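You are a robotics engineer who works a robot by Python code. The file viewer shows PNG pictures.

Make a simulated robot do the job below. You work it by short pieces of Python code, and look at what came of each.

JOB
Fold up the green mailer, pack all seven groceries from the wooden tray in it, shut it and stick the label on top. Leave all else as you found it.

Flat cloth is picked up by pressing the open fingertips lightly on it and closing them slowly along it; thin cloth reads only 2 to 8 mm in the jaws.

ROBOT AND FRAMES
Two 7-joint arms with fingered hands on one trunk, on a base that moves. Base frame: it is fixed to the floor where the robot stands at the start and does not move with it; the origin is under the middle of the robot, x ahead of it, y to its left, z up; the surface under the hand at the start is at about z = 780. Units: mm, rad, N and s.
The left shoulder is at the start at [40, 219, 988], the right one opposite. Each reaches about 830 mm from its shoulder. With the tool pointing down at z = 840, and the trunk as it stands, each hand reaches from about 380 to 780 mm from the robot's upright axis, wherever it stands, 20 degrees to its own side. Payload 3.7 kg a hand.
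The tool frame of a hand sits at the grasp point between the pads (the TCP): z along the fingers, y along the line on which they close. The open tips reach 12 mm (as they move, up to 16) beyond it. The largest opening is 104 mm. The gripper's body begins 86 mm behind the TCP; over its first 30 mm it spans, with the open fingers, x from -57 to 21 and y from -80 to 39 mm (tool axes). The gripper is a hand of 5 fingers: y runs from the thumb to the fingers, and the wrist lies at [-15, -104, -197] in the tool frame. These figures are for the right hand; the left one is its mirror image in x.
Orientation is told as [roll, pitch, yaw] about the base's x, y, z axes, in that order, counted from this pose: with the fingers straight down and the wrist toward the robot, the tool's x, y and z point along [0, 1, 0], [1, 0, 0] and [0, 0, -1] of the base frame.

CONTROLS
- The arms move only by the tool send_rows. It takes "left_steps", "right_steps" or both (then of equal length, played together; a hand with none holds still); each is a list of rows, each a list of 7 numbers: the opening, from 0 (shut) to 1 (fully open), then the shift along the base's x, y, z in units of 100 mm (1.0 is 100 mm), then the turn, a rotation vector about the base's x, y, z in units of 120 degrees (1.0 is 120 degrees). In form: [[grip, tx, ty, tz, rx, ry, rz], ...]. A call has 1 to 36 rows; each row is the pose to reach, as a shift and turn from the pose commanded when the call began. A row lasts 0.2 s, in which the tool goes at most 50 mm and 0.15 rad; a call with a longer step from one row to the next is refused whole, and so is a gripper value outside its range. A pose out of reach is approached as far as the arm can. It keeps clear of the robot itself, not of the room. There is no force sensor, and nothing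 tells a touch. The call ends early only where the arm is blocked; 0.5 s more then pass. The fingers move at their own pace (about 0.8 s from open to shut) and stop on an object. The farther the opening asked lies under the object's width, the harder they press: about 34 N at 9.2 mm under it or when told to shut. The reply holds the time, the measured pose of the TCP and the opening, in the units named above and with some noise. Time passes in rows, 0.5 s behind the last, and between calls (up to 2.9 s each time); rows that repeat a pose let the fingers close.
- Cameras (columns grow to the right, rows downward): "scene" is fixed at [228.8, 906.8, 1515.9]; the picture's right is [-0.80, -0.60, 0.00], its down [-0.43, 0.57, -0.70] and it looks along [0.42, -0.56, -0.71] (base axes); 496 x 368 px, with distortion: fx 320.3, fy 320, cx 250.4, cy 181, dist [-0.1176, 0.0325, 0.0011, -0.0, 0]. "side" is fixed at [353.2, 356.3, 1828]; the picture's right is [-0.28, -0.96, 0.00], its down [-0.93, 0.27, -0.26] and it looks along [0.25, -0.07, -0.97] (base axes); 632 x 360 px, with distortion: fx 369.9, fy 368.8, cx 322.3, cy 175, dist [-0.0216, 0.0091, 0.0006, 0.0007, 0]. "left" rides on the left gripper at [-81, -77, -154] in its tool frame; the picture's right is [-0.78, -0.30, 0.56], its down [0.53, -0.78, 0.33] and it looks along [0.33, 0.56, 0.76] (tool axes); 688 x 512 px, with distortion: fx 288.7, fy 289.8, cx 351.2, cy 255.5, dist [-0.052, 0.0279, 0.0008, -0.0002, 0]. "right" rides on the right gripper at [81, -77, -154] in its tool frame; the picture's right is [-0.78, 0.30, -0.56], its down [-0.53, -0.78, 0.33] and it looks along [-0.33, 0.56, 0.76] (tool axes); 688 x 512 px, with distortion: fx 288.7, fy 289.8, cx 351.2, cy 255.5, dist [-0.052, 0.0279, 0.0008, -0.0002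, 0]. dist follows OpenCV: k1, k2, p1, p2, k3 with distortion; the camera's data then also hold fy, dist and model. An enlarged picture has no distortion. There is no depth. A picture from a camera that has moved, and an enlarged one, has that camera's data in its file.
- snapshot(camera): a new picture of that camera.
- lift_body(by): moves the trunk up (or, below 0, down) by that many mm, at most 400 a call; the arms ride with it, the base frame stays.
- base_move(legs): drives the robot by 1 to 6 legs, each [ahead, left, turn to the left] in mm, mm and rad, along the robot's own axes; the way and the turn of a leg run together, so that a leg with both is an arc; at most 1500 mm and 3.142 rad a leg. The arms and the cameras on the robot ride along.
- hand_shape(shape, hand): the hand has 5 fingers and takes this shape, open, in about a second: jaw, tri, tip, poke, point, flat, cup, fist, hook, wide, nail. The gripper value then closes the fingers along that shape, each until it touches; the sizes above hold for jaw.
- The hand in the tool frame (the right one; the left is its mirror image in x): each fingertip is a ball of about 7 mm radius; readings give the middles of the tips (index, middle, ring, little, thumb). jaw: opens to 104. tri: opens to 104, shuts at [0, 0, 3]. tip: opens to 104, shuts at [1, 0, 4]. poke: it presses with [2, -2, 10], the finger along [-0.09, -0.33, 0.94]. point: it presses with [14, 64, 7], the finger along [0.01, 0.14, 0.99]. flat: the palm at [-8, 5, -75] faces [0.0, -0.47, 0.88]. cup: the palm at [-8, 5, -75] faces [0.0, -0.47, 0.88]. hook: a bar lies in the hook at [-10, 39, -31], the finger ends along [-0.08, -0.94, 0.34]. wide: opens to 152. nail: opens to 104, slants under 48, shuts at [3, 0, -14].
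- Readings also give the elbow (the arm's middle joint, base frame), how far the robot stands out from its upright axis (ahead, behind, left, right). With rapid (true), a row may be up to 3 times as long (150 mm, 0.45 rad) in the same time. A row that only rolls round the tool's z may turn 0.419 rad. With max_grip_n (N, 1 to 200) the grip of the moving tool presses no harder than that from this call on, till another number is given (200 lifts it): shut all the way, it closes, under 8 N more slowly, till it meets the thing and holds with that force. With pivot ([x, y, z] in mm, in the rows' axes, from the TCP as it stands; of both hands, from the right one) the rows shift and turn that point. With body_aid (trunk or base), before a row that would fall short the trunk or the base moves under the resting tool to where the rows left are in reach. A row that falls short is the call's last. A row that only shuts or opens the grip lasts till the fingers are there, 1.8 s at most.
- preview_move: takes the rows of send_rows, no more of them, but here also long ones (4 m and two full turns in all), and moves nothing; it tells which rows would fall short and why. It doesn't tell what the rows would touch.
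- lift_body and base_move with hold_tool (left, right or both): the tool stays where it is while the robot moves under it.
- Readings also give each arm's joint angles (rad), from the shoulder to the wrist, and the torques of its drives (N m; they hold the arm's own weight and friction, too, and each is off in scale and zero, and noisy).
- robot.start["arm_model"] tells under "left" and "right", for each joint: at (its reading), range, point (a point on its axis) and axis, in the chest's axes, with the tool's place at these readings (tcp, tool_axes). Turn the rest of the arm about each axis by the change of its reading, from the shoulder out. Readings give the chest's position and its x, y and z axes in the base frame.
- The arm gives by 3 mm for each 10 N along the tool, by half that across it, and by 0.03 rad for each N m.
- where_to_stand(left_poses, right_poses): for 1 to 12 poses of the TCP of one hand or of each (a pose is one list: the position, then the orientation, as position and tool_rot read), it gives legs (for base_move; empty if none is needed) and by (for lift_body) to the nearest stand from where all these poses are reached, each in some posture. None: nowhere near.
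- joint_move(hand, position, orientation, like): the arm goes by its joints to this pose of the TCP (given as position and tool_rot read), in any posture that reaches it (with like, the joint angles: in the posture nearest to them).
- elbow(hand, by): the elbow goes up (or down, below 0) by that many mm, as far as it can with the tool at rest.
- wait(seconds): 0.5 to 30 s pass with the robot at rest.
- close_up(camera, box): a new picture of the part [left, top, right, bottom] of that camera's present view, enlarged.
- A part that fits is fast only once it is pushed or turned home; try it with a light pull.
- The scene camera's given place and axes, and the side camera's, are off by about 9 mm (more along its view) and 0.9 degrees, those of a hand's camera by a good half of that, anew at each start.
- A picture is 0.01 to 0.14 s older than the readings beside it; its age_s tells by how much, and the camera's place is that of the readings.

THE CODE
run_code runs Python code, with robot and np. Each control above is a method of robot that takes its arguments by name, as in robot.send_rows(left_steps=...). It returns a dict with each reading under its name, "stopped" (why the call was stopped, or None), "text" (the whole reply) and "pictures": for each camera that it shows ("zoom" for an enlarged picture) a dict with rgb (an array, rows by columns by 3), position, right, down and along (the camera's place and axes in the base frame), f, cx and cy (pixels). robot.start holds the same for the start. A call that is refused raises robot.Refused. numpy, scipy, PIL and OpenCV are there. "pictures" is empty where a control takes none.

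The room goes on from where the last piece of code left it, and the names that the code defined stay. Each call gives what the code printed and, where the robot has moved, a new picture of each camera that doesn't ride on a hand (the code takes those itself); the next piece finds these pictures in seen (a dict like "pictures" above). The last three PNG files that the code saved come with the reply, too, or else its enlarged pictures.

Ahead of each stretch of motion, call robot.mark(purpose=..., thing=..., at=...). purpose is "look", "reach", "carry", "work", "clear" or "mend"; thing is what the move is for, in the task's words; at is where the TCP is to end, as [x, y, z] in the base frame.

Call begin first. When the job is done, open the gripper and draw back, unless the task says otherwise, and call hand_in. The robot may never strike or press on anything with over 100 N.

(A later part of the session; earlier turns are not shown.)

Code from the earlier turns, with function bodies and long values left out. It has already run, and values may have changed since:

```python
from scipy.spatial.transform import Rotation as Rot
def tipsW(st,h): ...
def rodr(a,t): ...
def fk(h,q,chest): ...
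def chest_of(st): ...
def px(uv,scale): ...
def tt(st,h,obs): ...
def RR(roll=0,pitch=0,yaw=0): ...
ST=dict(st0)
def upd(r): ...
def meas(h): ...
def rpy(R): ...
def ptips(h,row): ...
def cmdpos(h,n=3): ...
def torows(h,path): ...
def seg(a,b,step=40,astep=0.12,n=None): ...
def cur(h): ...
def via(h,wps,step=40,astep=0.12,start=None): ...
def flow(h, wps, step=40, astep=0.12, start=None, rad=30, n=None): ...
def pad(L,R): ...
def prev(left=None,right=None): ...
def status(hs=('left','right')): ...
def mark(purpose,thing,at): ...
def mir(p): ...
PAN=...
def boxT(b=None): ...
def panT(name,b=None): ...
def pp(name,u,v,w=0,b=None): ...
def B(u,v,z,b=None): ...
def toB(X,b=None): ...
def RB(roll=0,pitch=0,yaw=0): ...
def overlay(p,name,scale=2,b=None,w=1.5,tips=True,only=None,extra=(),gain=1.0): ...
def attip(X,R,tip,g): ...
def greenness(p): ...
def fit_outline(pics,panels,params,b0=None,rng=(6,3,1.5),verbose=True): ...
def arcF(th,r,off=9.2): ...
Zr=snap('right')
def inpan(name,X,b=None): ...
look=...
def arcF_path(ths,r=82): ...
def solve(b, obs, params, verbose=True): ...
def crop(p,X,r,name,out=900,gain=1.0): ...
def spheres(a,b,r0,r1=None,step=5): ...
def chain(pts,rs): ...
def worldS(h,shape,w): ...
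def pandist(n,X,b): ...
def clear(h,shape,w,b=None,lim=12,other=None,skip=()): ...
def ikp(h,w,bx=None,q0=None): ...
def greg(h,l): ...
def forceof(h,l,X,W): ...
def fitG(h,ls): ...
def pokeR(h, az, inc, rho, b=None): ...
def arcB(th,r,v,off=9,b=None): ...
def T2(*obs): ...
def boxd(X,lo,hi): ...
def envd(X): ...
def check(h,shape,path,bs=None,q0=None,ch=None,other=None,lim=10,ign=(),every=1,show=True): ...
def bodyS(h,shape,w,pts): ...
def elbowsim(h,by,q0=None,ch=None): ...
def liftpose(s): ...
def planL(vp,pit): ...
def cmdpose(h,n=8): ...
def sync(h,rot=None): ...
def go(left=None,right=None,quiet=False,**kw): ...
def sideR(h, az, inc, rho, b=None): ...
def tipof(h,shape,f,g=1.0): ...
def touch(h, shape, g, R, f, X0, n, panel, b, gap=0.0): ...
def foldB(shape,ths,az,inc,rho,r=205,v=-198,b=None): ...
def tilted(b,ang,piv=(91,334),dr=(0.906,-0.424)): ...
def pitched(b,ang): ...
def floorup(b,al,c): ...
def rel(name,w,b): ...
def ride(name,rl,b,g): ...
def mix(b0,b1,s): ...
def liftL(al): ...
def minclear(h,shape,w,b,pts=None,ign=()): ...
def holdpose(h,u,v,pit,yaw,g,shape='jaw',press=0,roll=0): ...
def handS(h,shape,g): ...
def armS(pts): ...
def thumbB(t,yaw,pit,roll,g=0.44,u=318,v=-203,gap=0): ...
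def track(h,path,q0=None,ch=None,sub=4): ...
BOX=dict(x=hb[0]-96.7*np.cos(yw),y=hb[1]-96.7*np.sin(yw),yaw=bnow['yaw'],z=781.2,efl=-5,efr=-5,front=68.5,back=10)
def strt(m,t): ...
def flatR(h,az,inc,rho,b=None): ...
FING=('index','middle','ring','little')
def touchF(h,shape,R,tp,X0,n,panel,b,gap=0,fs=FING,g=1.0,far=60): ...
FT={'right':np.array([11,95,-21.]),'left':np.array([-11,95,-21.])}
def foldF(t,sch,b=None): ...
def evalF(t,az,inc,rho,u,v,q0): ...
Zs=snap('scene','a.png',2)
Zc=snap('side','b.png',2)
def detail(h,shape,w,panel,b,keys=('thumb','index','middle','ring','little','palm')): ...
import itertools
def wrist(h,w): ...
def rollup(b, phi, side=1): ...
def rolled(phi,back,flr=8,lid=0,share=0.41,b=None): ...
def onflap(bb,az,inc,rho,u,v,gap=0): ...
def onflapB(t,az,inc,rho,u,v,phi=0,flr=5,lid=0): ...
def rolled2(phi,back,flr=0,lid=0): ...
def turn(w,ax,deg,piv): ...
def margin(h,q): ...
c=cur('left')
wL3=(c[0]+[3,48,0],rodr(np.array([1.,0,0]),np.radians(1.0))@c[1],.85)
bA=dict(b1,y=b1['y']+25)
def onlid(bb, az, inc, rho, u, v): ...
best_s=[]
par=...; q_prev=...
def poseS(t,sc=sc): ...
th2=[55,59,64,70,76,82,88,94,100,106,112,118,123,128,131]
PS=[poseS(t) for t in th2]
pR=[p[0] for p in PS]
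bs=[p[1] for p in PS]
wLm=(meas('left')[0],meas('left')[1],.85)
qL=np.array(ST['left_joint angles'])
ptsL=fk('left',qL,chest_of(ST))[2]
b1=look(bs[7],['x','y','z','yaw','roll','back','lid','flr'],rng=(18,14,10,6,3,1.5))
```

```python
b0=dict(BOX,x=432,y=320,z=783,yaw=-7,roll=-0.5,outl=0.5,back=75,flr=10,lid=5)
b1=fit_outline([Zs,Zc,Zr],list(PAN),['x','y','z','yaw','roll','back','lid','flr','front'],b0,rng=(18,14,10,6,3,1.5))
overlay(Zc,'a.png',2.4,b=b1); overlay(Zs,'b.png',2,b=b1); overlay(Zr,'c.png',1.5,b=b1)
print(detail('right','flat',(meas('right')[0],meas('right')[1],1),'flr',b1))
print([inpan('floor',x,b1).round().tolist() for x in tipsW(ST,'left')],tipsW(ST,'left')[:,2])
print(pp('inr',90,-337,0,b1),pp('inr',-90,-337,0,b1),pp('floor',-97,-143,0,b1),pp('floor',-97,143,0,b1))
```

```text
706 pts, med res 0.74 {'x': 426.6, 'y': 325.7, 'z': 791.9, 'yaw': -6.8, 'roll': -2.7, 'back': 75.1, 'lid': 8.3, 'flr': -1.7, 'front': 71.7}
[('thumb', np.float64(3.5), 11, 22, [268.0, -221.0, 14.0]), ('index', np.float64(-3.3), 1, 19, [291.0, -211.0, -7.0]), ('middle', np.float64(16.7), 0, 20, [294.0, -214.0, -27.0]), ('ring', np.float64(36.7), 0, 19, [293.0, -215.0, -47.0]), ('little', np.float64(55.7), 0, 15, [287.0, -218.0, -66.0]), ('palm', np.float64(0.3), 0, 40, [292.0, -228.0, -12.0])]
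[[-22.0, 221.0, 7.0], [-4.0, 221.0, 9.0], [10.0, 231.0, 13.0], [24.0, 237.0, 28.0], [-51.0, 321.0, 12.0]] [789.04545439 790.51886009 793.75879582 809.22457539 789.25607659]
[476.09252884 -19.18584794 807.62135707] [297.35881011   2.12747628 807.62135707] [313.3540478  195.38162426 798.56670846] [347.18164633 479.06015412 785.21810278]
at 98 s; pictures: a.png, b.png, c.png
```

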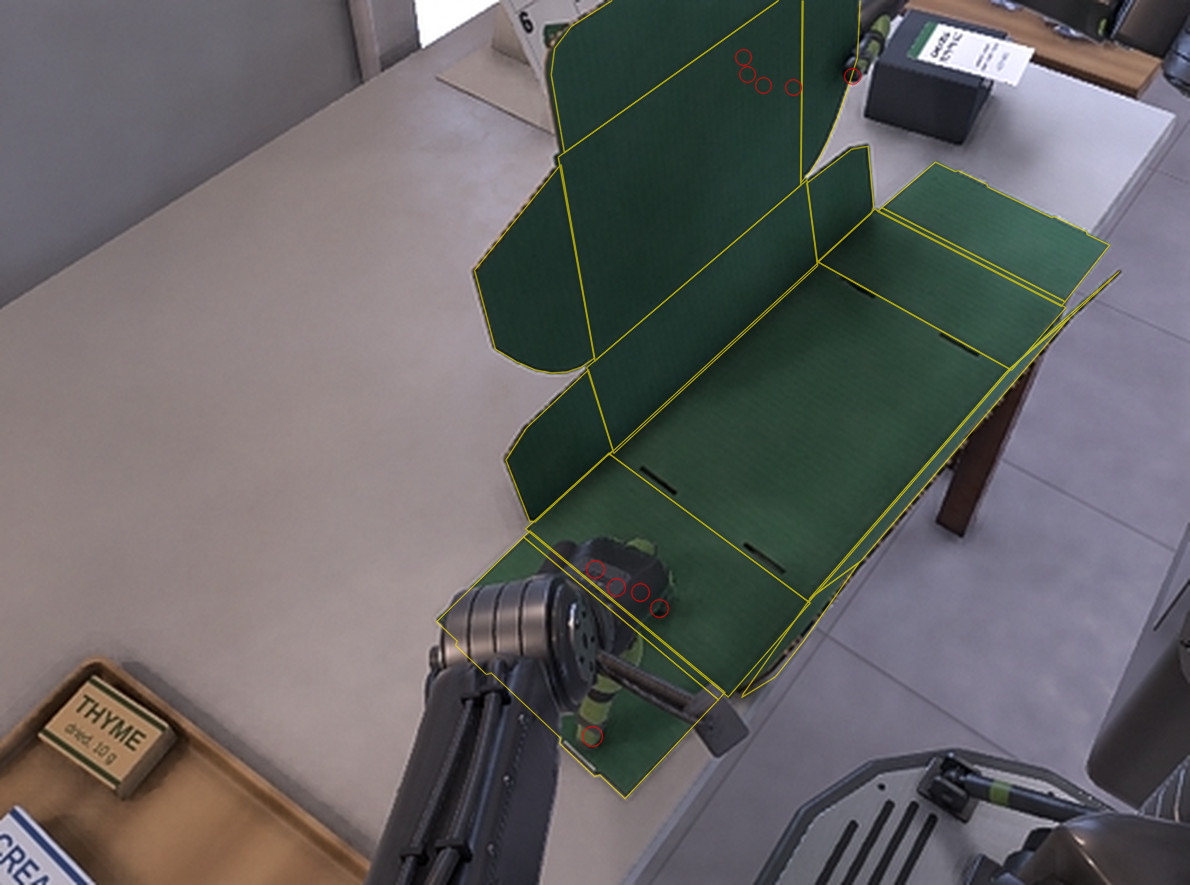

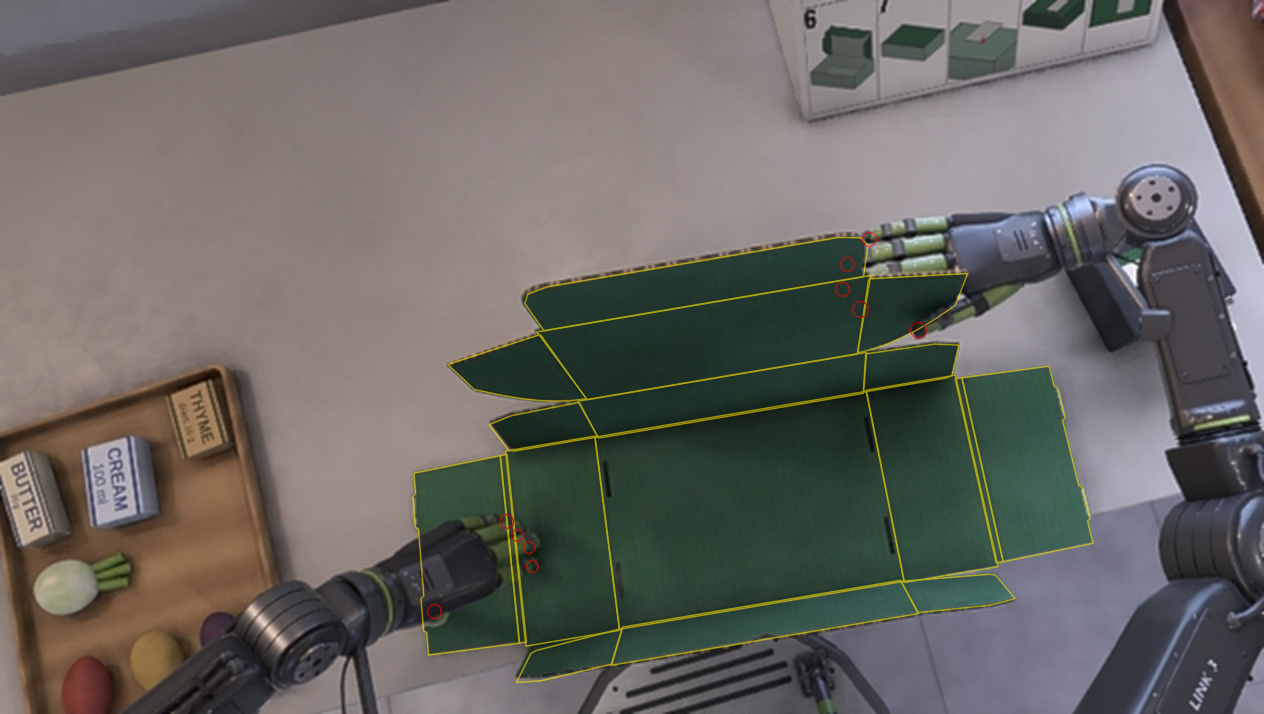

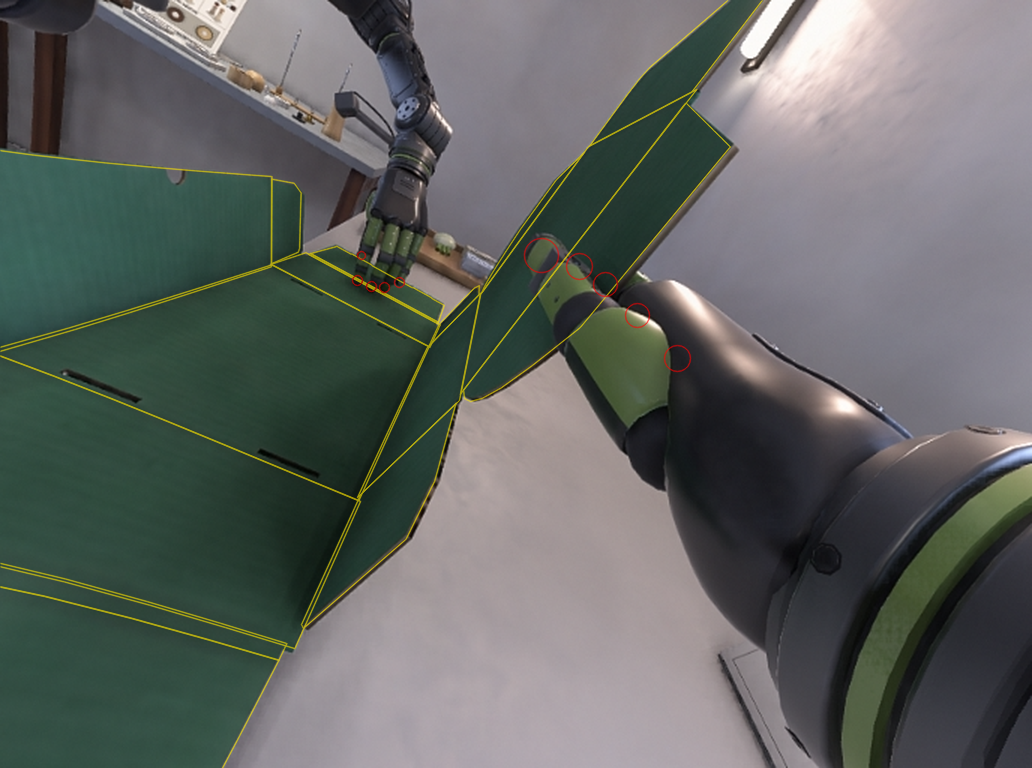

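```python
BOX.update(x=426.6,y=325.3,yaw=-6.8)
print(inpan('lid',tipsW(ST,'right')[0],b1))
sc=dict(t=[75,88,102,116,131],phi=[2.7,1,0,0,0],flr=[3,5,6,6,6],lid=[8,8,8,8,8],u=[292,294,295,294,293],v=[-137,-145,-150,-152,-152],az=[94,92,90,89,89],inc=[11.5,12,12,12,10],rho=[-82,-85,-88,-93,-103])
def poseS(t,sc=sc):
    f=lambda k:np.interp(t,sc['t'],sc[k]); bb=rolled2(f('phi'),t,f('flr'),f('lid')); return onlid(bb,f('az'),f('inc'),f('rho'),f('u'),f('v')),bb
th2=[75,79,84,90,96,102,108,114,120,125,129]
PS=[poseS(t) for t in th2]; pR=[p[0] for p in PS]; bs=[p[1] for p in PS]
print([(a[0]-b[0]).round().tolist() for a,b in zip(pR[:4],[cur('right')]+pR[:3])],[round(Rot.from_matrix(a[1]@b[1].T).magnitude(),2) for a,b in zip([cur('right')]+pR[:-1],pR)])
wLm=(meas('left')[0],meas('left')[1],.85); qL=np.array(ST['left_joint angles']); ptsL=fk('left',qL,chest_of(ST))[2]
trR=check('right','flat',pR,bs,lim=15,other=dict(worldS('left','jaw',wLm),**armS(ptsL)))
print([(t,minclear('left','jaw',wLm,dict(BOX,back=t,lid=8),ptsL,[(f,p) for f in list(FING)+['thumb'] for p in('floor','outl','table','spl','inl')])) for t in (115,125,131)])
print(chest_of(ST)[0],[pp('tuck',460,v,0,bs[-1]).round() for v in(-105,105)])
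```

```text
[ 286.32031927 -131.5379459    -6.83809889]
[[3.0, -5.0, 5.0], [-13.0, -3.0, 1.0], [-17.0, -4.0, -0.0], [-21.0, -3.0, -2.0]] [0.01, 0.02, 0.02, 0.03, 0.02, 0.02, 0.04, 0.04, 0.06, 0.06, 0.05]
right 11 rows; maxerr 0.0 margin [0.58 1.03 1.8  0.79 0.05 0.34 1.07] elbow z min 1007 end q [-0.57  1.33  0.31  1.73  2.63 -1.28 -1.94] 
    [((-2.4, 0), ('thumb', 'flr')), ((-0.4, 7), ('index', 'flr')), ((1.1, 0), ('index', 'lid')), ((10.8, 0), ('palm', 'flr')), ((15.0, 10), ('middle', 'flr'))]
[(115, (37.6, 'little', 'ebl')), (125, (26.3, 'little', 'ebl')), (131, (20.0, 'little', 'ebl'))]
[  68.6  441.1 1105.2] [array([ 256.,  240., 1038.]), array([ 281.,  448., 1038.])]
at 98 s; pictures: none, as the robot has not moved
```

```python
for incs,azs,rhos in (([11.5,14,18,22,25],[94,92,90,89,89],[-82,-85,-88,-93,-103]),([11.5,15,21,27,32],[94,93,93,94,96],[-82,-85,-90,-97,-105]),([11.5,15,21,27,32],[94,93,92,92,92],[-82,-87,-95,-105,-115])):
    sc2=dict(sc,inc=incs,az=azs,rho=rhos); PS=[poseS(t,sc2) for t in th2]; pR=[p[0] for p in PS]; bs=[p[1] for p in PS]
    trR=check('right','flat',pR,bs,lim=12); print([t[0][4].round(2) for t in trR]); print([detail('right','flat',pR[i],'flr',bs[i],('thumb','index')) for i in (4,10)])
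```

```text
right 11 rows; maxerr 0.0 margin [1.62 0.84 1.71 0.66 0.13 0.34 1.02] elbow z min 1007 end q [ 0.47  1.73 -0.85  1.85  2.74 -1.09 -1.99] 
    [((-8.4, 10), ('thumb', 'flr')), ((-0.4, 7), ('index', 'flr')), ((1.1, 0), ('index', 'lid')), ((10.8, 0), ('palm', 'flr'))]
[np.float64(2.38), np.float64(2.4), np.float64(2.43), np.float64(2.47), np.float64(2.51), np.float64(2.56), np.float64(2.6), np.float64(2.65), np.float64(2.7), np.float64(2.72), np.float64(2.74)]
[[('thumb', np.float64(2.0), 15, 22, [301.0, -221.0, 11.0]), ('index', np.float64(-0.4), 18, 19, [295.0, -147.0, -8.0])], [('thumb', np.float64(-8.4), 18, 22, [315.0, -215.0, -0.0]), ('index', np.float64(-0.4), 18, 19, [293.0, -151.0, -8.0])]]
right 11 rows; maxerr 0.0 margin [1.71 0.94 1.8  0.69 0.37 0.34 1.18] elbow z min 1007 end q [ 0.56  1.62 -0.76  1.82  2.49 -1.23 -1.82] 
    [((-8.4, 7), ('thumb', 'flr')), ((-0.4, 7), ('index', 'flr')), ((1.1, 0), ('index', 'lid')), ((10.8, 0), ('palm', 'flr')), ((11.3, 10), ('middle', 'flr')), ((12.0, 10), ('middle', 'lid'))]
[np.float64(2.38), np.float64(2.4), np.float64(2.42), np.float64(2.44), np.float64(2.45), np.float64(2.47), np.float64(2.47), np.float64(2.48), np.float64(2.49), np.float64(2.49), np.float64(2.49)]
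[[('thumb', np.float64(-1.3), 17, 22, [303.0, -217.0, 9.0]), ('index', np.float64(-0.4), 18, 19, [295.0, -147.0, -8.0])], [('thumb', np.float64(-4.8), 21, 22, [315.0, -203.0, -4.0]), ('index', np.float64(-0.4), 18, 19, [293.0, -151.0, -8.0])]]
right 11 rows; maxerr 0.0 margin [1.69 0.88 1.8  0.64 0.32 0.34 1.01] elbow z min 1007 end q [ 0.54  1.69 -0.77  1.87  2.54 -1.13 -1.99] 
    [((-8.2, 8), ('thumb', 'flr')), ((-0.4, 7), ('index', 'flr')), ((1.1, 0), ('index', 'lid')), ((10.8, 0), ('palm', 'flr'))]
[np.float64(2.38), np.float64(2.39), np.float64(2.41), np.float64(2.43), np.float64(2.45), np.float64(2.47), np.float64(2.48), np.float64(2.5), np.float64(2.52), np.float64(2.54), np.float64(2.54)]
[[('thumb', np.float64(-1.4), 17, 22, [301.0, -217.0, 9.0]), ('index', np.float64(-0.4), 18, 19, [295.0, -147.0, -8.0])], [('thumb', np.float64(-7.3), 21, 22, [312.0, -204.0, -2.0]), ('index', np.float64(-0.4), 18, 19, [293.0, -151.0, -8.0])]]
at 98 s; pictures: none, as the robot has not moved
```

```python
q_prev=np.array(ST['right_joint angles']); par=(94,11.5,-82,-135); best_s=[]
for t,u in((85,293),(96,295),(108,295),(119,294),(130,293)):
    bb=rolled2(0,t,6,8); res=[]
    for da,di,dr,dv in itertools.product((-3,0,3),(-3,0,4),(-8,0),(0,-6,-12)):
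        p=(par[0]+da,par[1]+di,par[2]+dr,par[3]+dv)
        if p[3]<-178: continue
        w=onlid(bb,*p[:3],u,p[3]); tr=track('right',[w],q_prev,sub=3); q,e,pts=tr[0]
        mc=minclear('right','flat',w,bb,pts,[(f,'flr') for f in FING]+[(f,'lid') for f in FING])
        dd=detail('right','flat',w,'flr',bb,('index',))[0]
        res.append((min(mc[0],6)+min(margin('right',q),0.3)*40-e*3-0.02*(abs(da)+abs(di)+abs(dr))+0.04*(dd[4][1]+216),p,mc,round(margin('right',q),2),dd[4],q))
    res.sort(key=lambda r:-r[0]); r=res[0]; par=r[1]; q_prev=r[5]; best_s.append((t,u,*par)); print(t,r[1:5],q_prev.round(2))
```

```text
85 ((91, 8.5, -82, -147), (3.2, 'thumb', 'flr'), 0.34, [293.0, -146.0, -8.0]) [ 0.76  1.12 -0.7   1.2   2.52 -1.55 -1.44]
96 ((91, 12.5, -82, -159), (5.1, 'thumb', 'flr'), 0.29, [295.0, -158.0, -8.0]) [ 0.64  1.29 -0.68  1.38  2.58 -1.49 -1.45]
108 ((94, 16.5, -90, -171), (3.1, 'thumb', 'flr'), 0.27, [295.0, -170.0, -8.0]) [ 0.56  1.4  -0.66  1.48  2.59 -1.48 -1.64]
119 ((97, 20.5, -98, -177), (6.1, 'thumb', 'flr'), 0.27, [294.0, -176.0, -8.0]) [ 0.49  1.49 -0.66  1.57  2.59 -1.44 -1.84]
130 ((100, 24.5, -98, -177), (6.3, 'thumb', 'flr'), 0.29, [293.0, -176.0, -8.0]) [ 0.44  1.56 -0.7   1.65  2.57 -1.39 -1.91]
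at 98 s; pictures: none, as the robot has not moved
```

```python
sc=dict(t=[75,85,96,108,119,131],phi=[2.7,1,0,0,0,0],flr=[3,5,6,6,6,6],lid=[8,8,8,8,8,8],u=[290,293,295,295,294,293],v=[-135,-148,-160,-171,-176,-177],az=[94,92,92,94,97,100],inc=[11.5,11,13,16.5,20.5,24.5],rho=[-82,-83,-86,-91,-97,-100])
th2=[79,84,90,96,102,108,114,120,125,129,131]
PS=[poseS(t,sc) for t in th2]; pR=[p[0] for p in PS]; bs=[p[1] for p in PS]
c=cur('left'); pL=seg(c,(c[0]+[0,0,-7],c[1],.80),n=2)
go(pL,[cur('right')]*2+pR[:5])
b1=look(bs[4],['x','y','z','yaw','roll','back','lid','flr'],rng=(18,14,10,6,3,1.5)); overlay(Zr,'c.png',1.5,b=b1)
print(detail('right','flat',(meas('right')[0],meas('right')[1],1),'flr',b1,('thumb','index'))); print([inpan('floor',x,b1).round().tolist() for x in tipsW(ST,'left')],tipsW(ST,'left')[:,2])
```

```text
left meas [428.5 600.  793.9] meas-cmd [ 2.7 -6.5 18.9] rot err [-0.05  -0.03   0.005] w 86.2 q [ 1.58  1.11 -2.01  2.13  1.62 -0.58 -0.47] elbow [269.3, 936.7, 1101.0]
right meas [456.9  84.3 906.3] meas-cmd [0.5 0.1 0.6] rot err [ 0.001  0.005 -0.002] w 96.2 q [ 0.63  1.33 -0.68  1.41  2.57 -1.5  -1.58] elbow [169.2, -82.5, 1045.3]
794 pts, med res 1.06 {'x': 426.8, 'y': 325.2, 'z': 781.3, 'yaw': -6.7, 'roll': 0.1, 'back': 99.6, 'lid': 10.2, 'flr': 5.7}
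[('thumb', np.float64(7.3), 20, 22, [307.0, -220.0, 16.0]), ('index', np.float64(-4.0), 18, 19, [296.0, -165.0, -4.0])]
[[-19.0, 223.0, 8.0], [-3.0, 230.0, 10.0], [14.0, 234.0, 13.0], [27.0, 241.0, 29.0], [-48.0, 322.0, 8.0]] [789.78724931 791.84965845 794.84078459 810.4579295  789.76951519]
at 101 s; pictures: scene, side, a.png, b.png, c.png
```

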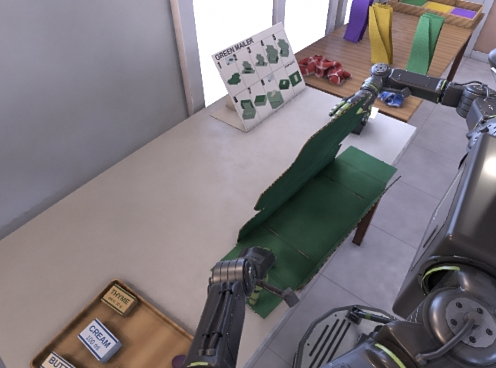

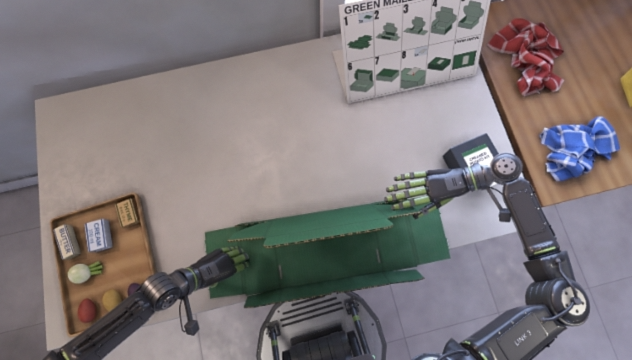

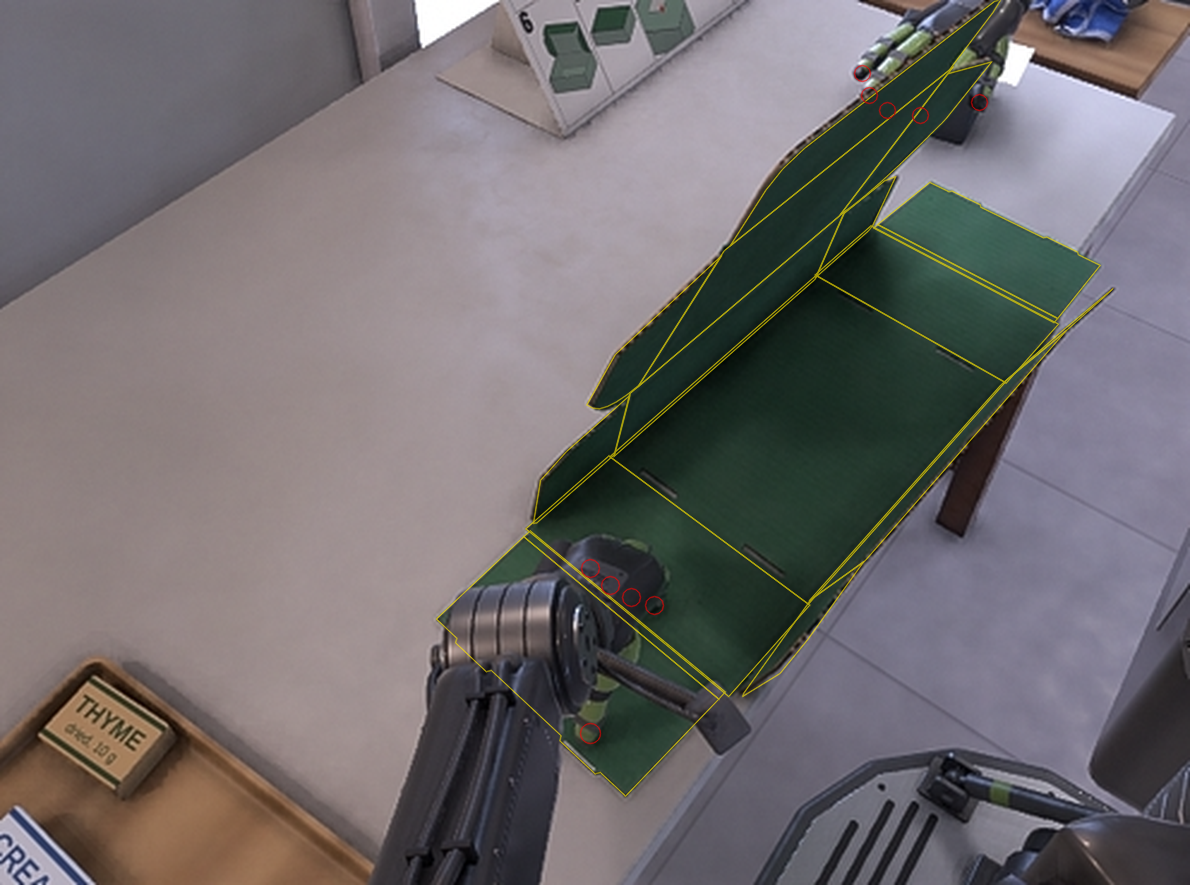

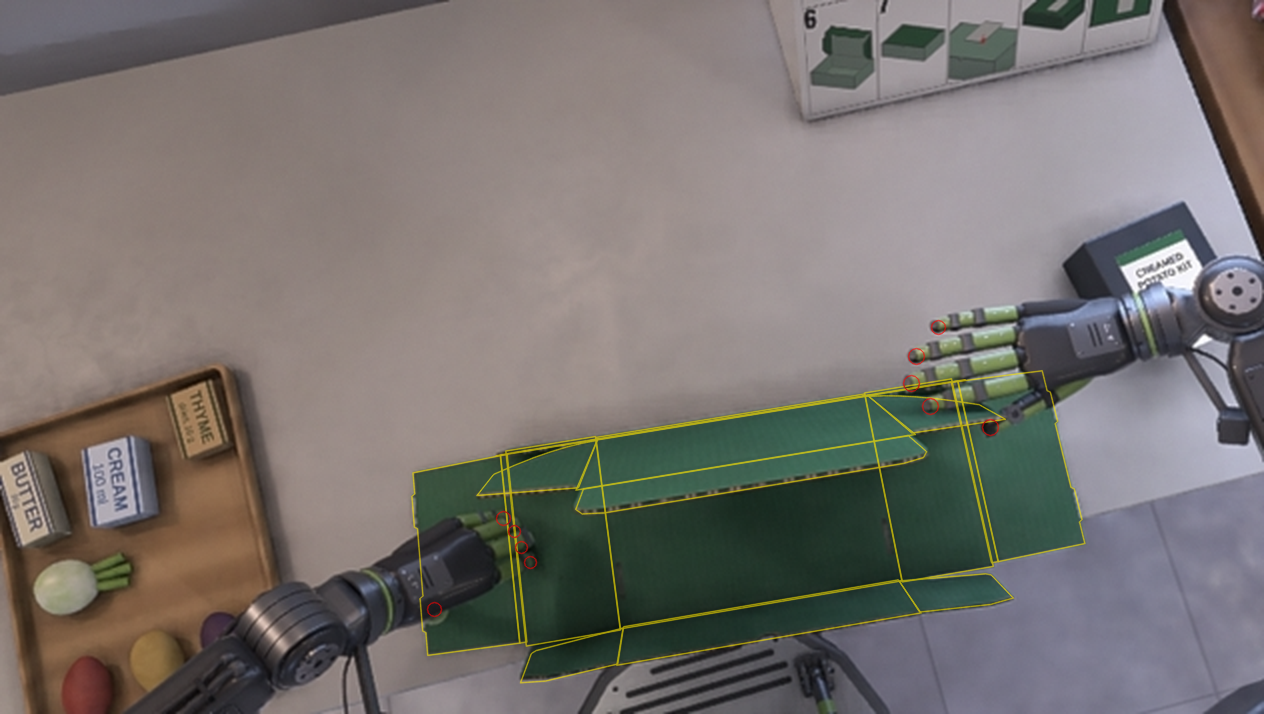

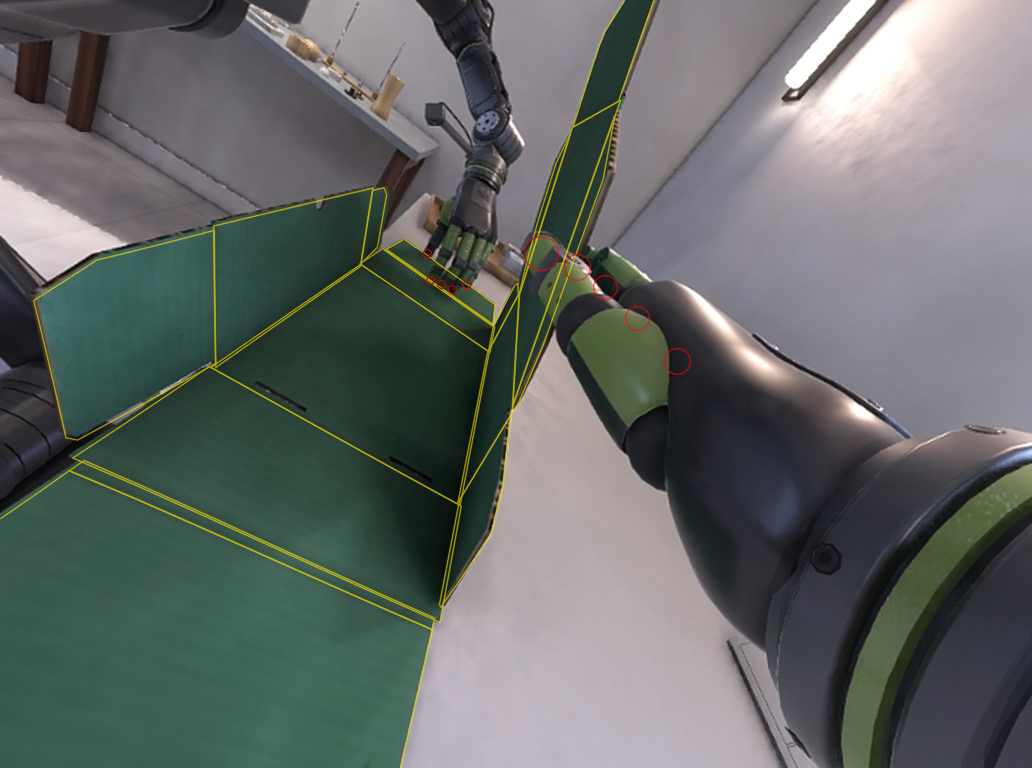

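```python
sc=dict(t=[70,75,85,96,108,119,134],phi=[0,0,0,0,0,0,0],flr=[2,3,5,6,6,6,6],lid=[3,4,6,8,8,8,8],u=[290,291,293,295,295,294,293],v=[-172,-172,-172,-170,-171,-176,-177],az=[84,86,90,92,94,97,101],inc=[12,12,12,14,16.5,20.5,25],rho=[-82,-82,-83,-86,-91,-97,-100])
th3=[108,114,120,126,131,134]
PS=[poseS(t,sc) for t in th3]; pR=[p[0] for p in PS]; bs=[p[1] for p in PS]
wLm=(meas('left')[0],meas('left')[1],.80); ptsL=fk('left',np.array(ST['left_joint angles']),chest_of(ST))[2]
tr=check('right','flat',pR,bs,lim=12); print(minclear('left','jaw',wLm,dict(BOX,back=133,lid=10),ptsL,[(f,p) for f in list(FING)+['thumb'] for p in('floor','outl','table','spl','inl')]))
go(right=pR)
b1=look(dict(bs[-1],back=132,lid=10),['x','y','yaw','back','lid','flr'],rng=(14,10,6,3,1.5)); overlay(Zr,'c.png',1.5,b=b1)
```

```text
right 6 rows; maxerr 0.0 margin [1.6  1.   1.83 0.85 0.27 0.53 1.02] elbow z min 1058 end q [ 0.44  1.57 -0.74  1.67  2.57 -1.37 -1.98] 
    [((-0.4, 0), ('index', 'flr')), ((3.2, 1), ('thumb', 'flr')), ((9.5, 5), ('middle', 'flr'))]
(17.8, 'little', 'ebl')
right meas [389.6  77.6 863.9] meas-cmd [-0.2  0.6 -0.4] rot err [ 0.    -0.004 -0.003] w 0.0 q [ 0.42  1.57 -0.72  1.66  2.58 -1.37 -1.99] elbow [125.5, -91.1, 1099.3]
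778 pts, med res 0.98 {'x': 426.6, 'y': 324.5, 'yaw': -7.0, 'back': 133.7, 'lid': 7.0, 'flr': 4.5}
at 102 s; pictures: scene, side, a.png, b.png, c.png
```

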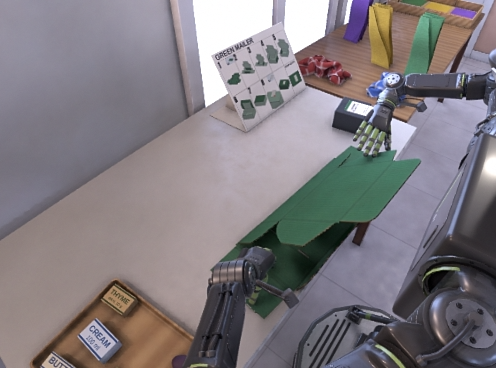

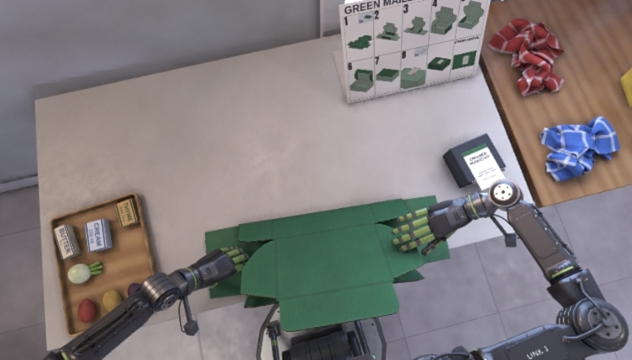

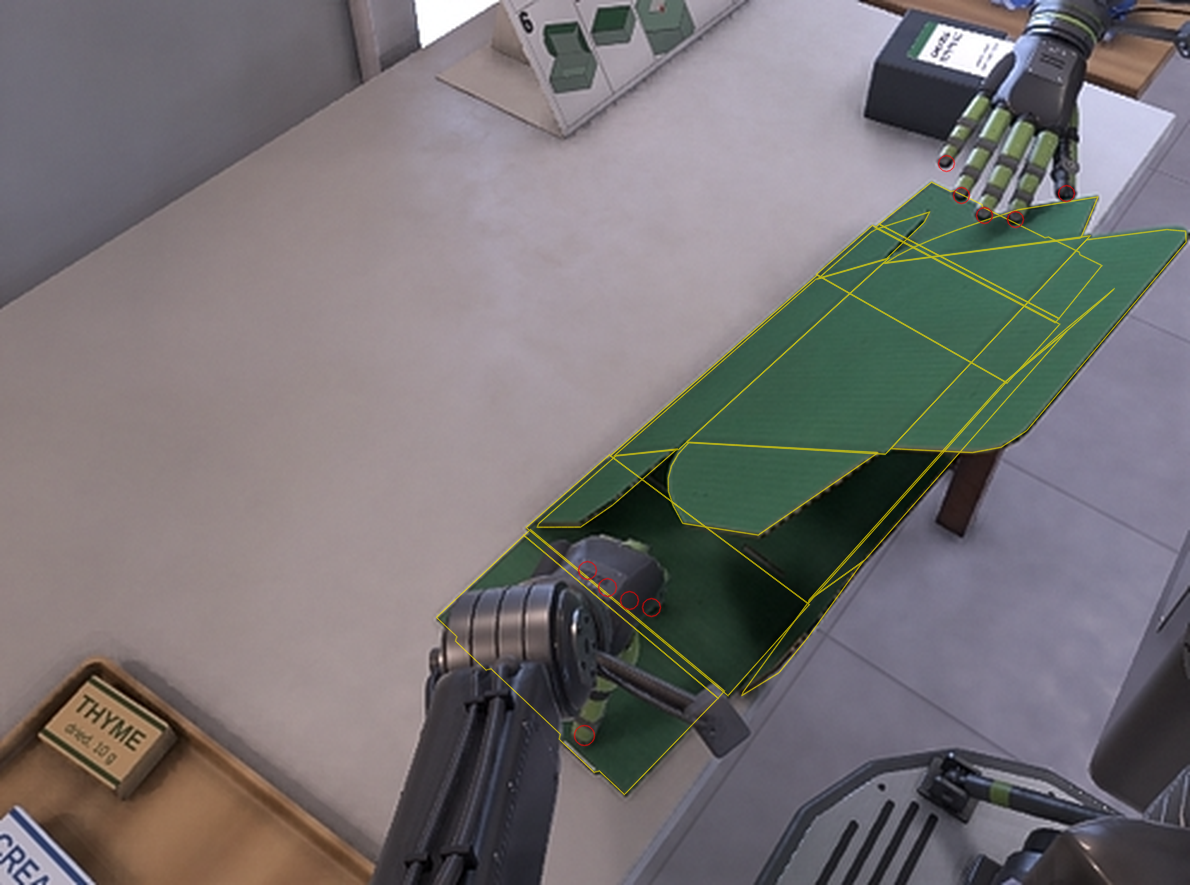

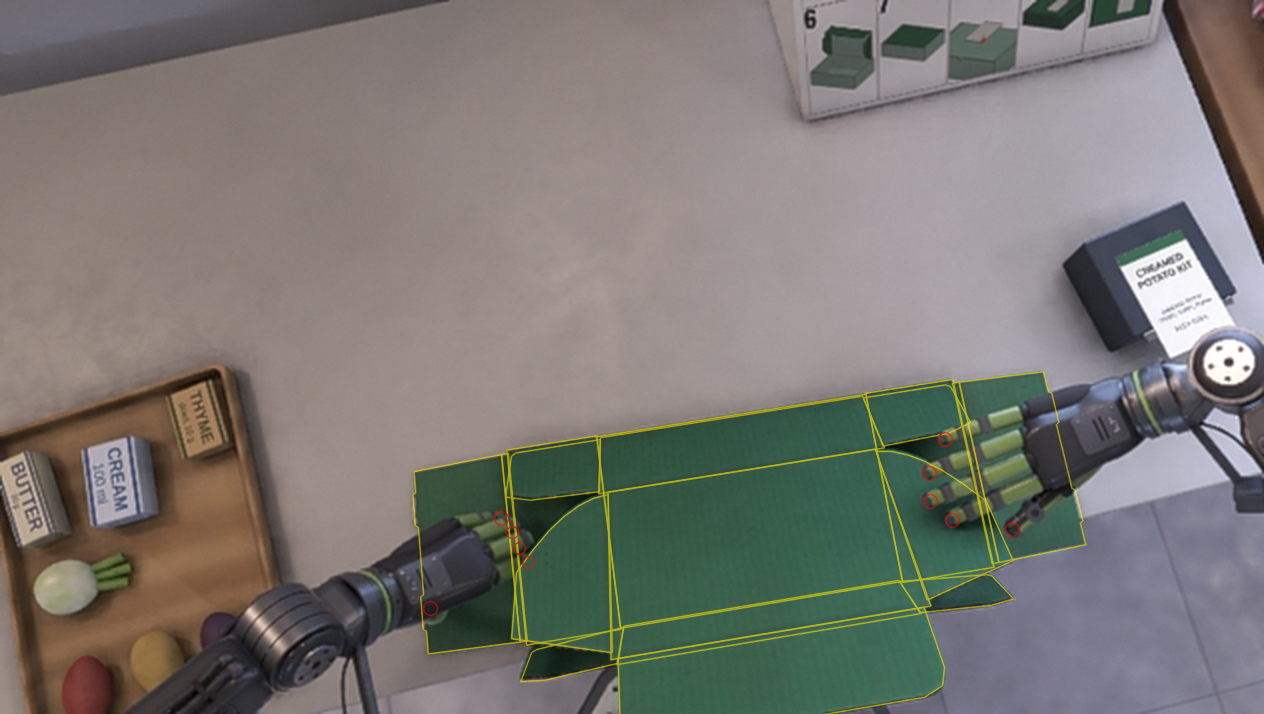

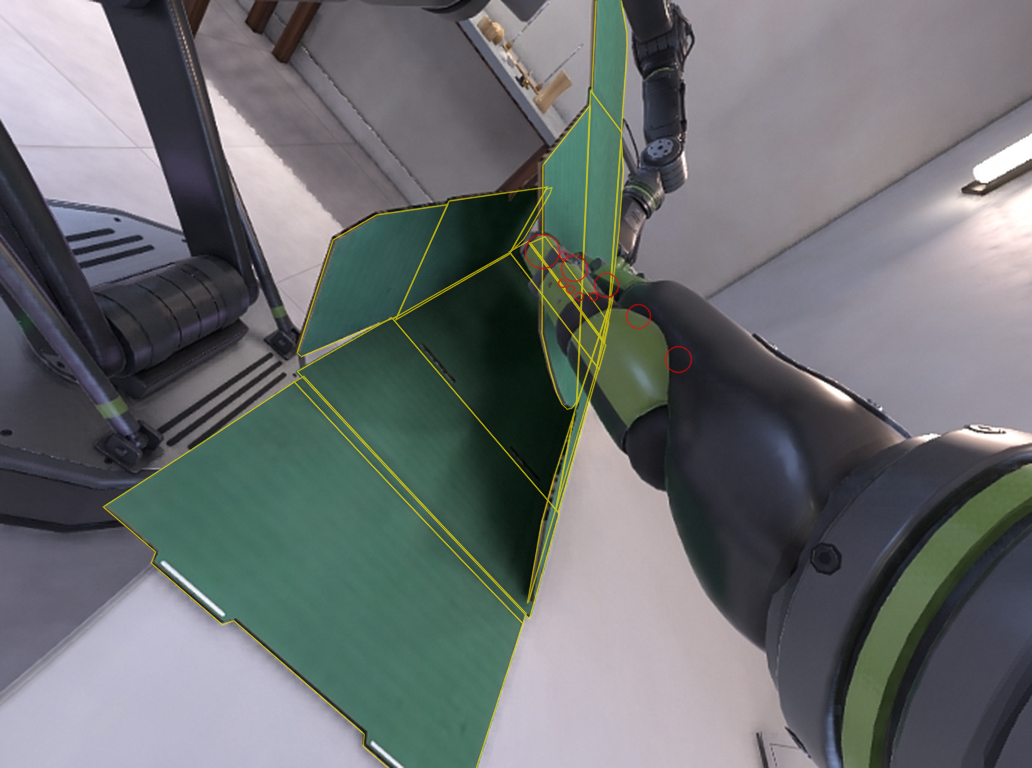

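```python
BOX.update(x=426.6,y=324.7,yaw=-6.9,back=58,lid=1,flr=0)
def earpose(h,ear,bb,az,inc,rho,hh,s,gap=0.0,fs=FING):
    # flat hand on the ear's outer face; the digit nearest the face bears at (hh,s)
    R=flatR(h,az,inc,rho); S=handS(h,'flat',1.0); su=1 if ear[1]=='b' else -1; sv=1 if ear[2]=='l' else -1
    t,Rp=panT(ear,bb); n=-Rp[:,2]; V=np.array([S[f][-1] for f in fs]); X=V[:,:3]@R.T; d=X@n-V[:,3]
    wt=np.exp(-(d-d.min())/5); wt/=wt.sum(); Xc=wt@X
    P=pp(ear,su*(96.7+hh),sv*(139.7+s),0,bb)-Xc; A=np.vstack([S[f] for f in FING])
    for k in np.arange(60,-10,-0.5):
        if (pandist(ear,P+n*k+A[:,:3]@R.T,bb)-A[:,3]).min()<=gap: break
    return (P+n*k,R,1.0)
def showear(h,ear,ws,bs):
    for w,bb in zip(ws,bs):
        dd=detail(h,'flat',w,ear,bb,FING); m=min(dd,key=lambda x:x[1]); print(round(bb[ear]),m[0],m[1],abs(m[4][0])-97,abs(m[4][1])-140,end=' | ')
    print()
als=[0,10,22,36,50,65,80,95,108,120,130,138]
def earsched(h,ear,sc,als,wall):
    ws=[];bs=[]
    for a in als:
        f=lambda k:np.interp(a,sc['a'],sc[k]); bb=dict(BOX); bb[ear]=a; bb[wall]=f('th'); bs.append(bb); ws.append(earpose(h,ear,bb,f('az'),f('inc'),f('rho'),f('h'),f('s')))
    return ws,bs
scb=dict(a=[0,22,60,95,138],th=[58,68,66,58,50],az=[92,92,88,78,62],inc=[28,28,28,26,24],rho=[-75,-70,-65,-62,-60],h=[58,56,54,52,50],s=[66,68,70,70,68])
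ws,bs=earsched('right','ebr',scb,als,'back'); showear('right','ebr',ws,bs)
thb=[128,120,111,102,93,84,76,69,63]
sc=dict(t=[58,70,85,96,108,119,134],phi=[0]*7,flr=[0,1,3,4,5,6,6],lid=[1,2,3,5,6,7,8],u=[275,285,292,295,295,294,293],v=[-192,-186,-180,-177,-176,-176,-177],az=[88,89,91,92,94,97,101],inc=[18,16,15,15,16.5,20.5,25],rho=[-78,-80,-83,-86,-91,-97,-100])
PS=[poseS(t,sc) for t in thb]; pR=[p[0] for p in PS]; bsR=[p[1] for p in PS]
wpre=earpose('right','ebr',dict(BOX,back=52),92,28,-75,58,66,gap=4)
wm=onlid(dict(BOX,back=52),89,22,-77,255,-200)
p2=flow('right',[wm,wpre],start=pR[-1],step=30); 
tr=check('right','flat',pR+p2,bsR+[BOX]*len(p2),lim=15)
tr2=check('right','flat',ws,bs,q0=tr[-1][0],lim=15)
print(wrist('right',wpre).round())
```

```text
0 index -0.0 69.0 96.0 | 10 index -0.3 67.0 92.0 | 22 index -0.5 56.0 68.0 | 36 index -0.2 55.0 69.0 | 50 index -0.1 54.0 71.0 | 65 index -0.5 54.0 74.0 | 80 index -0.1 53.0 79.0 | 95 middle -0.3 52.0 62.0 | 108 middle -0.1 51.0 65.0 | 120 middle -0.2 50.0 68.0 | 130 middle -0.2 50.0 71.0 | 138 middle -0.1 50.0 73.0 | 
right 15 rows; maxerr 7.1 margin [1.6  1.02 1.62 0.14 0.28 0.11 1.08] elbow z min 995 end q [ 1.01  0.82 -0.92  0.43  2.07 -1.76 -1.74] 
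    [((-14.3, 14), ('wrist', 'disp')), ((-10.8, 14), ('palm', 'disp')), ((-4.9, 9), ('index', 'flr')), ((5.1, 1), ('thumb', 'flr')), ((10.1, 13), ('thumb', 'ebr')), ((10.5, 13), ('index', 'ebr')), ((11.4, 0), ('middle', 'flr')), ((13.2, 14), ('little', 'table')), ((22.2, 14), ('fore', 'disp'))]
right 12 rows; maxerr 0.0 margin [1.49 0.97 1.64 0.48 0.16 0.28 1.33] elbow z min 994 end q [ 0.34  1.58 -0.92  2.04  2.68 -0.44 -1.09] 
    [((-6.3, 0), ('palm', 'disp')), ((-6.3, 0), ('wrist', 'disp')), ((-0.5, 2), ('index', 'ebr')), ((-0.3, 7), ('middle', 'ebr')), ((4.6, 11), ('ring', 'ebr'))]
[ 549. -144.  916.]
at 102 s; pictures: none, as the robot has not moved
```

```python
q0=tr[8][0]; res=[]
for az,inc,rho,hh in itertools.product((72,80,88),(30,38,46,54),(-80,-55,-30),(58,70)):
    w=earpose('right','ebr',dict(BOX,back=54),az,inc,rho,hh,68,gap=4); t1=track('right',seg(pR[-1],w,n=3),q0,sub=2); q,e,pts=t1[-1]
    mc=minclear('right','flat',w,dict(BOX,back=56),pts,[(f,'ebr') for f in FING])
    res.append((round(min(mc[0],18)+min(margin('right',q),0.35)*40-e,1),az,inc,rho,hh,mc,round(margin('right',q),2),q.round(2).tolist()))
res.sort(reverse=True); [print(r) for r in res[:12]];
```

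```text
(np.float64(29.0), 88, 54, -55, 70, (15.0, 'thumb', 'ebr'), 0.46, [1.04, 1.09, -1.02, 1.13, 1.85, -1.55, -0.87])
(np.float64(28.7), 88, 54, -30, 70, (14.7, 'ring', 'table'), 0.45, [1.02, 1.14, -1.03, 1.21, 1.92, -1.55, -0.42])
(np.float64(28.4), 88, 46, -55, 70, (14.4, 'thumb', 'ebr'), 0.45, [0.98, 1.07, -0.97, 1.02, 1.96, -1.56, -0.99])
(np.float64(27.2), 88, 38, -55, 70, (13.2, 'thumb', 'ebr'), 0.41, [0.93, 1.03, -0.93, 0.89, 2.06, -1.6, -1.11])
(np.float64(27.2), 80, 54, -55, 70, (13.2, 'thumb', 'ebr'), 0.57, [0.97, 1.17, -1.0, 1.26, 1.87, -1.44, -0.71])
(np.float64(26.6), 88, 38, -80, 70, (12.6, 'thumb', 'ebr'), 0.43, [0.97, 0.99, -0.91, 0.83, 2.01, -1.58, -1.54])
(np.float64(26.5), 80, 46, -55, 70, (12.5, 'thumb', 'ebr'), 0.59, [0.89, 1.16, -0.94, 1.18, 2.01, -1.42, -0.84])
(np.float64(26.4), 80, 54, -30, 70, (12.4, 'thumb', 'ebr'), 0.58, [0.95, 1.22, -1.01, 1.34, 1.95, -1.43, -0.26])
(np.float64(26.3), 88, 46, -80, 70, (12.3, 'thumb', 'ebr'), 0.47, [1.01, 1.03, -0.96, 0.97, 1.91, -1.54, -1.42])
(np.float64(26.1), 88, 54, -80, 70, (12.1, 'thumb', 'ebr'), 0.48, [1.07, 1.05, -1.01, 1.09, 1.8, -1.53, -1.3])
(np.float64(25.3), 80, 54, -80, 70, (11.3, 'thumb', 'ebr'), 0.58, [1.0, 1.13, -0.98, 1.21, 1.81, -1.43, -1.13])
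(np.float64(24.9), 80, 38, -55, 70, (10.9, 'thumb', 'ebr'), 0.58, [0.81, 1.13, -0.89, 1.07, 2.13, -1.43, -0.98])
at 102 s; pictures: none, as the robot has not moved
```

```python
wpre=earpose('right','ebr',dict(BOX,back=53),88,41,-65,68,68,gap=3)
wm=onlid(dict(BOX,back=53),88,28,-72,245,-200)
p2=flow('right',[wm,wpre],start=pR[-1],step=32,astep=0.12)
tr=check('right','flat',pR+p2,bsR+[dict(BOX,back=55)]*len(p2),lim=15)
print([round(Rot.from_matrix(a[1]@b[1].T).magnitude(),2) for a,b in zip([cur('right')]+(pR+p2)[:-1],pR+p2)],[round(np.linalg.norm(a[0]-b[0])) for a,b in zip([cur('right')]+(pR+p2)[:-1],pR+p2)])
if max(t[1] for t in tr)<1 and min(margin('right',t[0]) for t in tr)>0.15:
    mark('reach','green mailer: let the back wall spring back, go behind the right back ear',wpre[0])
    go(right=pR+p2)
    b1=look(dict(BOX,back=58),['x','y','yaw','back','lid','flr','front'],rng=(14,10,6,3,1.5)); overlay(Zr,'c.png',1.5,b=b1)
```

```text
right 15 rows; maxerr 0.0 margin [1.6  1.02 1.62 0.36 0.28 0.14 1.08] elbow z min 1014 end q [ 0.96  1.03 -0.95  0.91  2.01 -1.57 -1.25] 
    [((-6.4, 10), ('index', 'flr')), ((-2.0, 9), ('middle', 'flr')), ((4.8, 14), ('index', 'ebr')), ((5.1, 1), ('thumb', 'flr')), ((12.8, 14), ('thumb', 'ebr'))]
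[0.05, 0.07, 0.12, 0.09, 0.07, 0.05, 0.04, 0.03, 0.03, 0.06, 0.1, 0.1, 0.1, 0.09, 0.04] [16, 22, 22, 24, 28, 30, 28, 24, 21, 9, 15, 19, 25, 26, 10]
at 102 s; pictures: none, as the robot has not moved
```

```python
sc['az']=[84,86,90,92,94,97,101]
PS=[poseS(t,sc) for t in thb]; pR=[p[0] for p in PS]; bsR=[p[1] for p in PS]
wm=onlid(dict(BOX,back=53),84,28,-72,245,-198)
p2=flow('right',[wm,wpre],start=pR[-1],step=32,astep=0.12)
tr=check('right','flat',pR+p2,bsR+[dict(BOX,back=55)]*len(p2),lim=15)
if max(t[1] for t in tr)<1 and min(margin('right',t[0]) for t in tr)>0.12:
    mark('reach','green mailer: let the back wall spring back, go behind the right back ear',wpre[0])
    go(right=pR+p2)
    b1=look(dict(BOX,back=58),['x','y','yaw','back','lid','flr','front'],rng=(14,10,6,3,1.5)); overlay(Zr,'c.png',1.5,b=b1)
```

```text
right 14 rows; maxerr 0.0 margin [1.6  1.02 1.62 0.57 0.28 0.26 1.08] elbow z min 1014 end q [ 0.96  1.03 -0.94  0.91  2.01 -1.57 -1.25] 
    [((-5.2, 9), ('index', 'flr')), ((-0.4, 9), ('middle', 'flr')), ((4.8, 13), ('index', 'ebr')), ((5.1, 1), ('thumb', 'flr')), ((12.8, 13), ('thumb', 'ebr'))]
right meas [518.6  12.8 794.4] meas-cmd [ 0.6 -0.9 -0.9] rot err [ 0.005  0.002 -0.003] w 96.2 q [ 0.95  1.02 -0.92  0.9   2.   -1.58 -1.25] elbow [263.0, -38.8, 1009.9]
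475 pts, med res 0.75 {'x': 426.1, 'y': 324.7, 'yaw': -6.9, 'back': 41.0, 'lid': 31.7, 'flr': -21.8, 'front': 71.6}
at 106 s; pictures: scene, side, a.png, b.png, c.png
```

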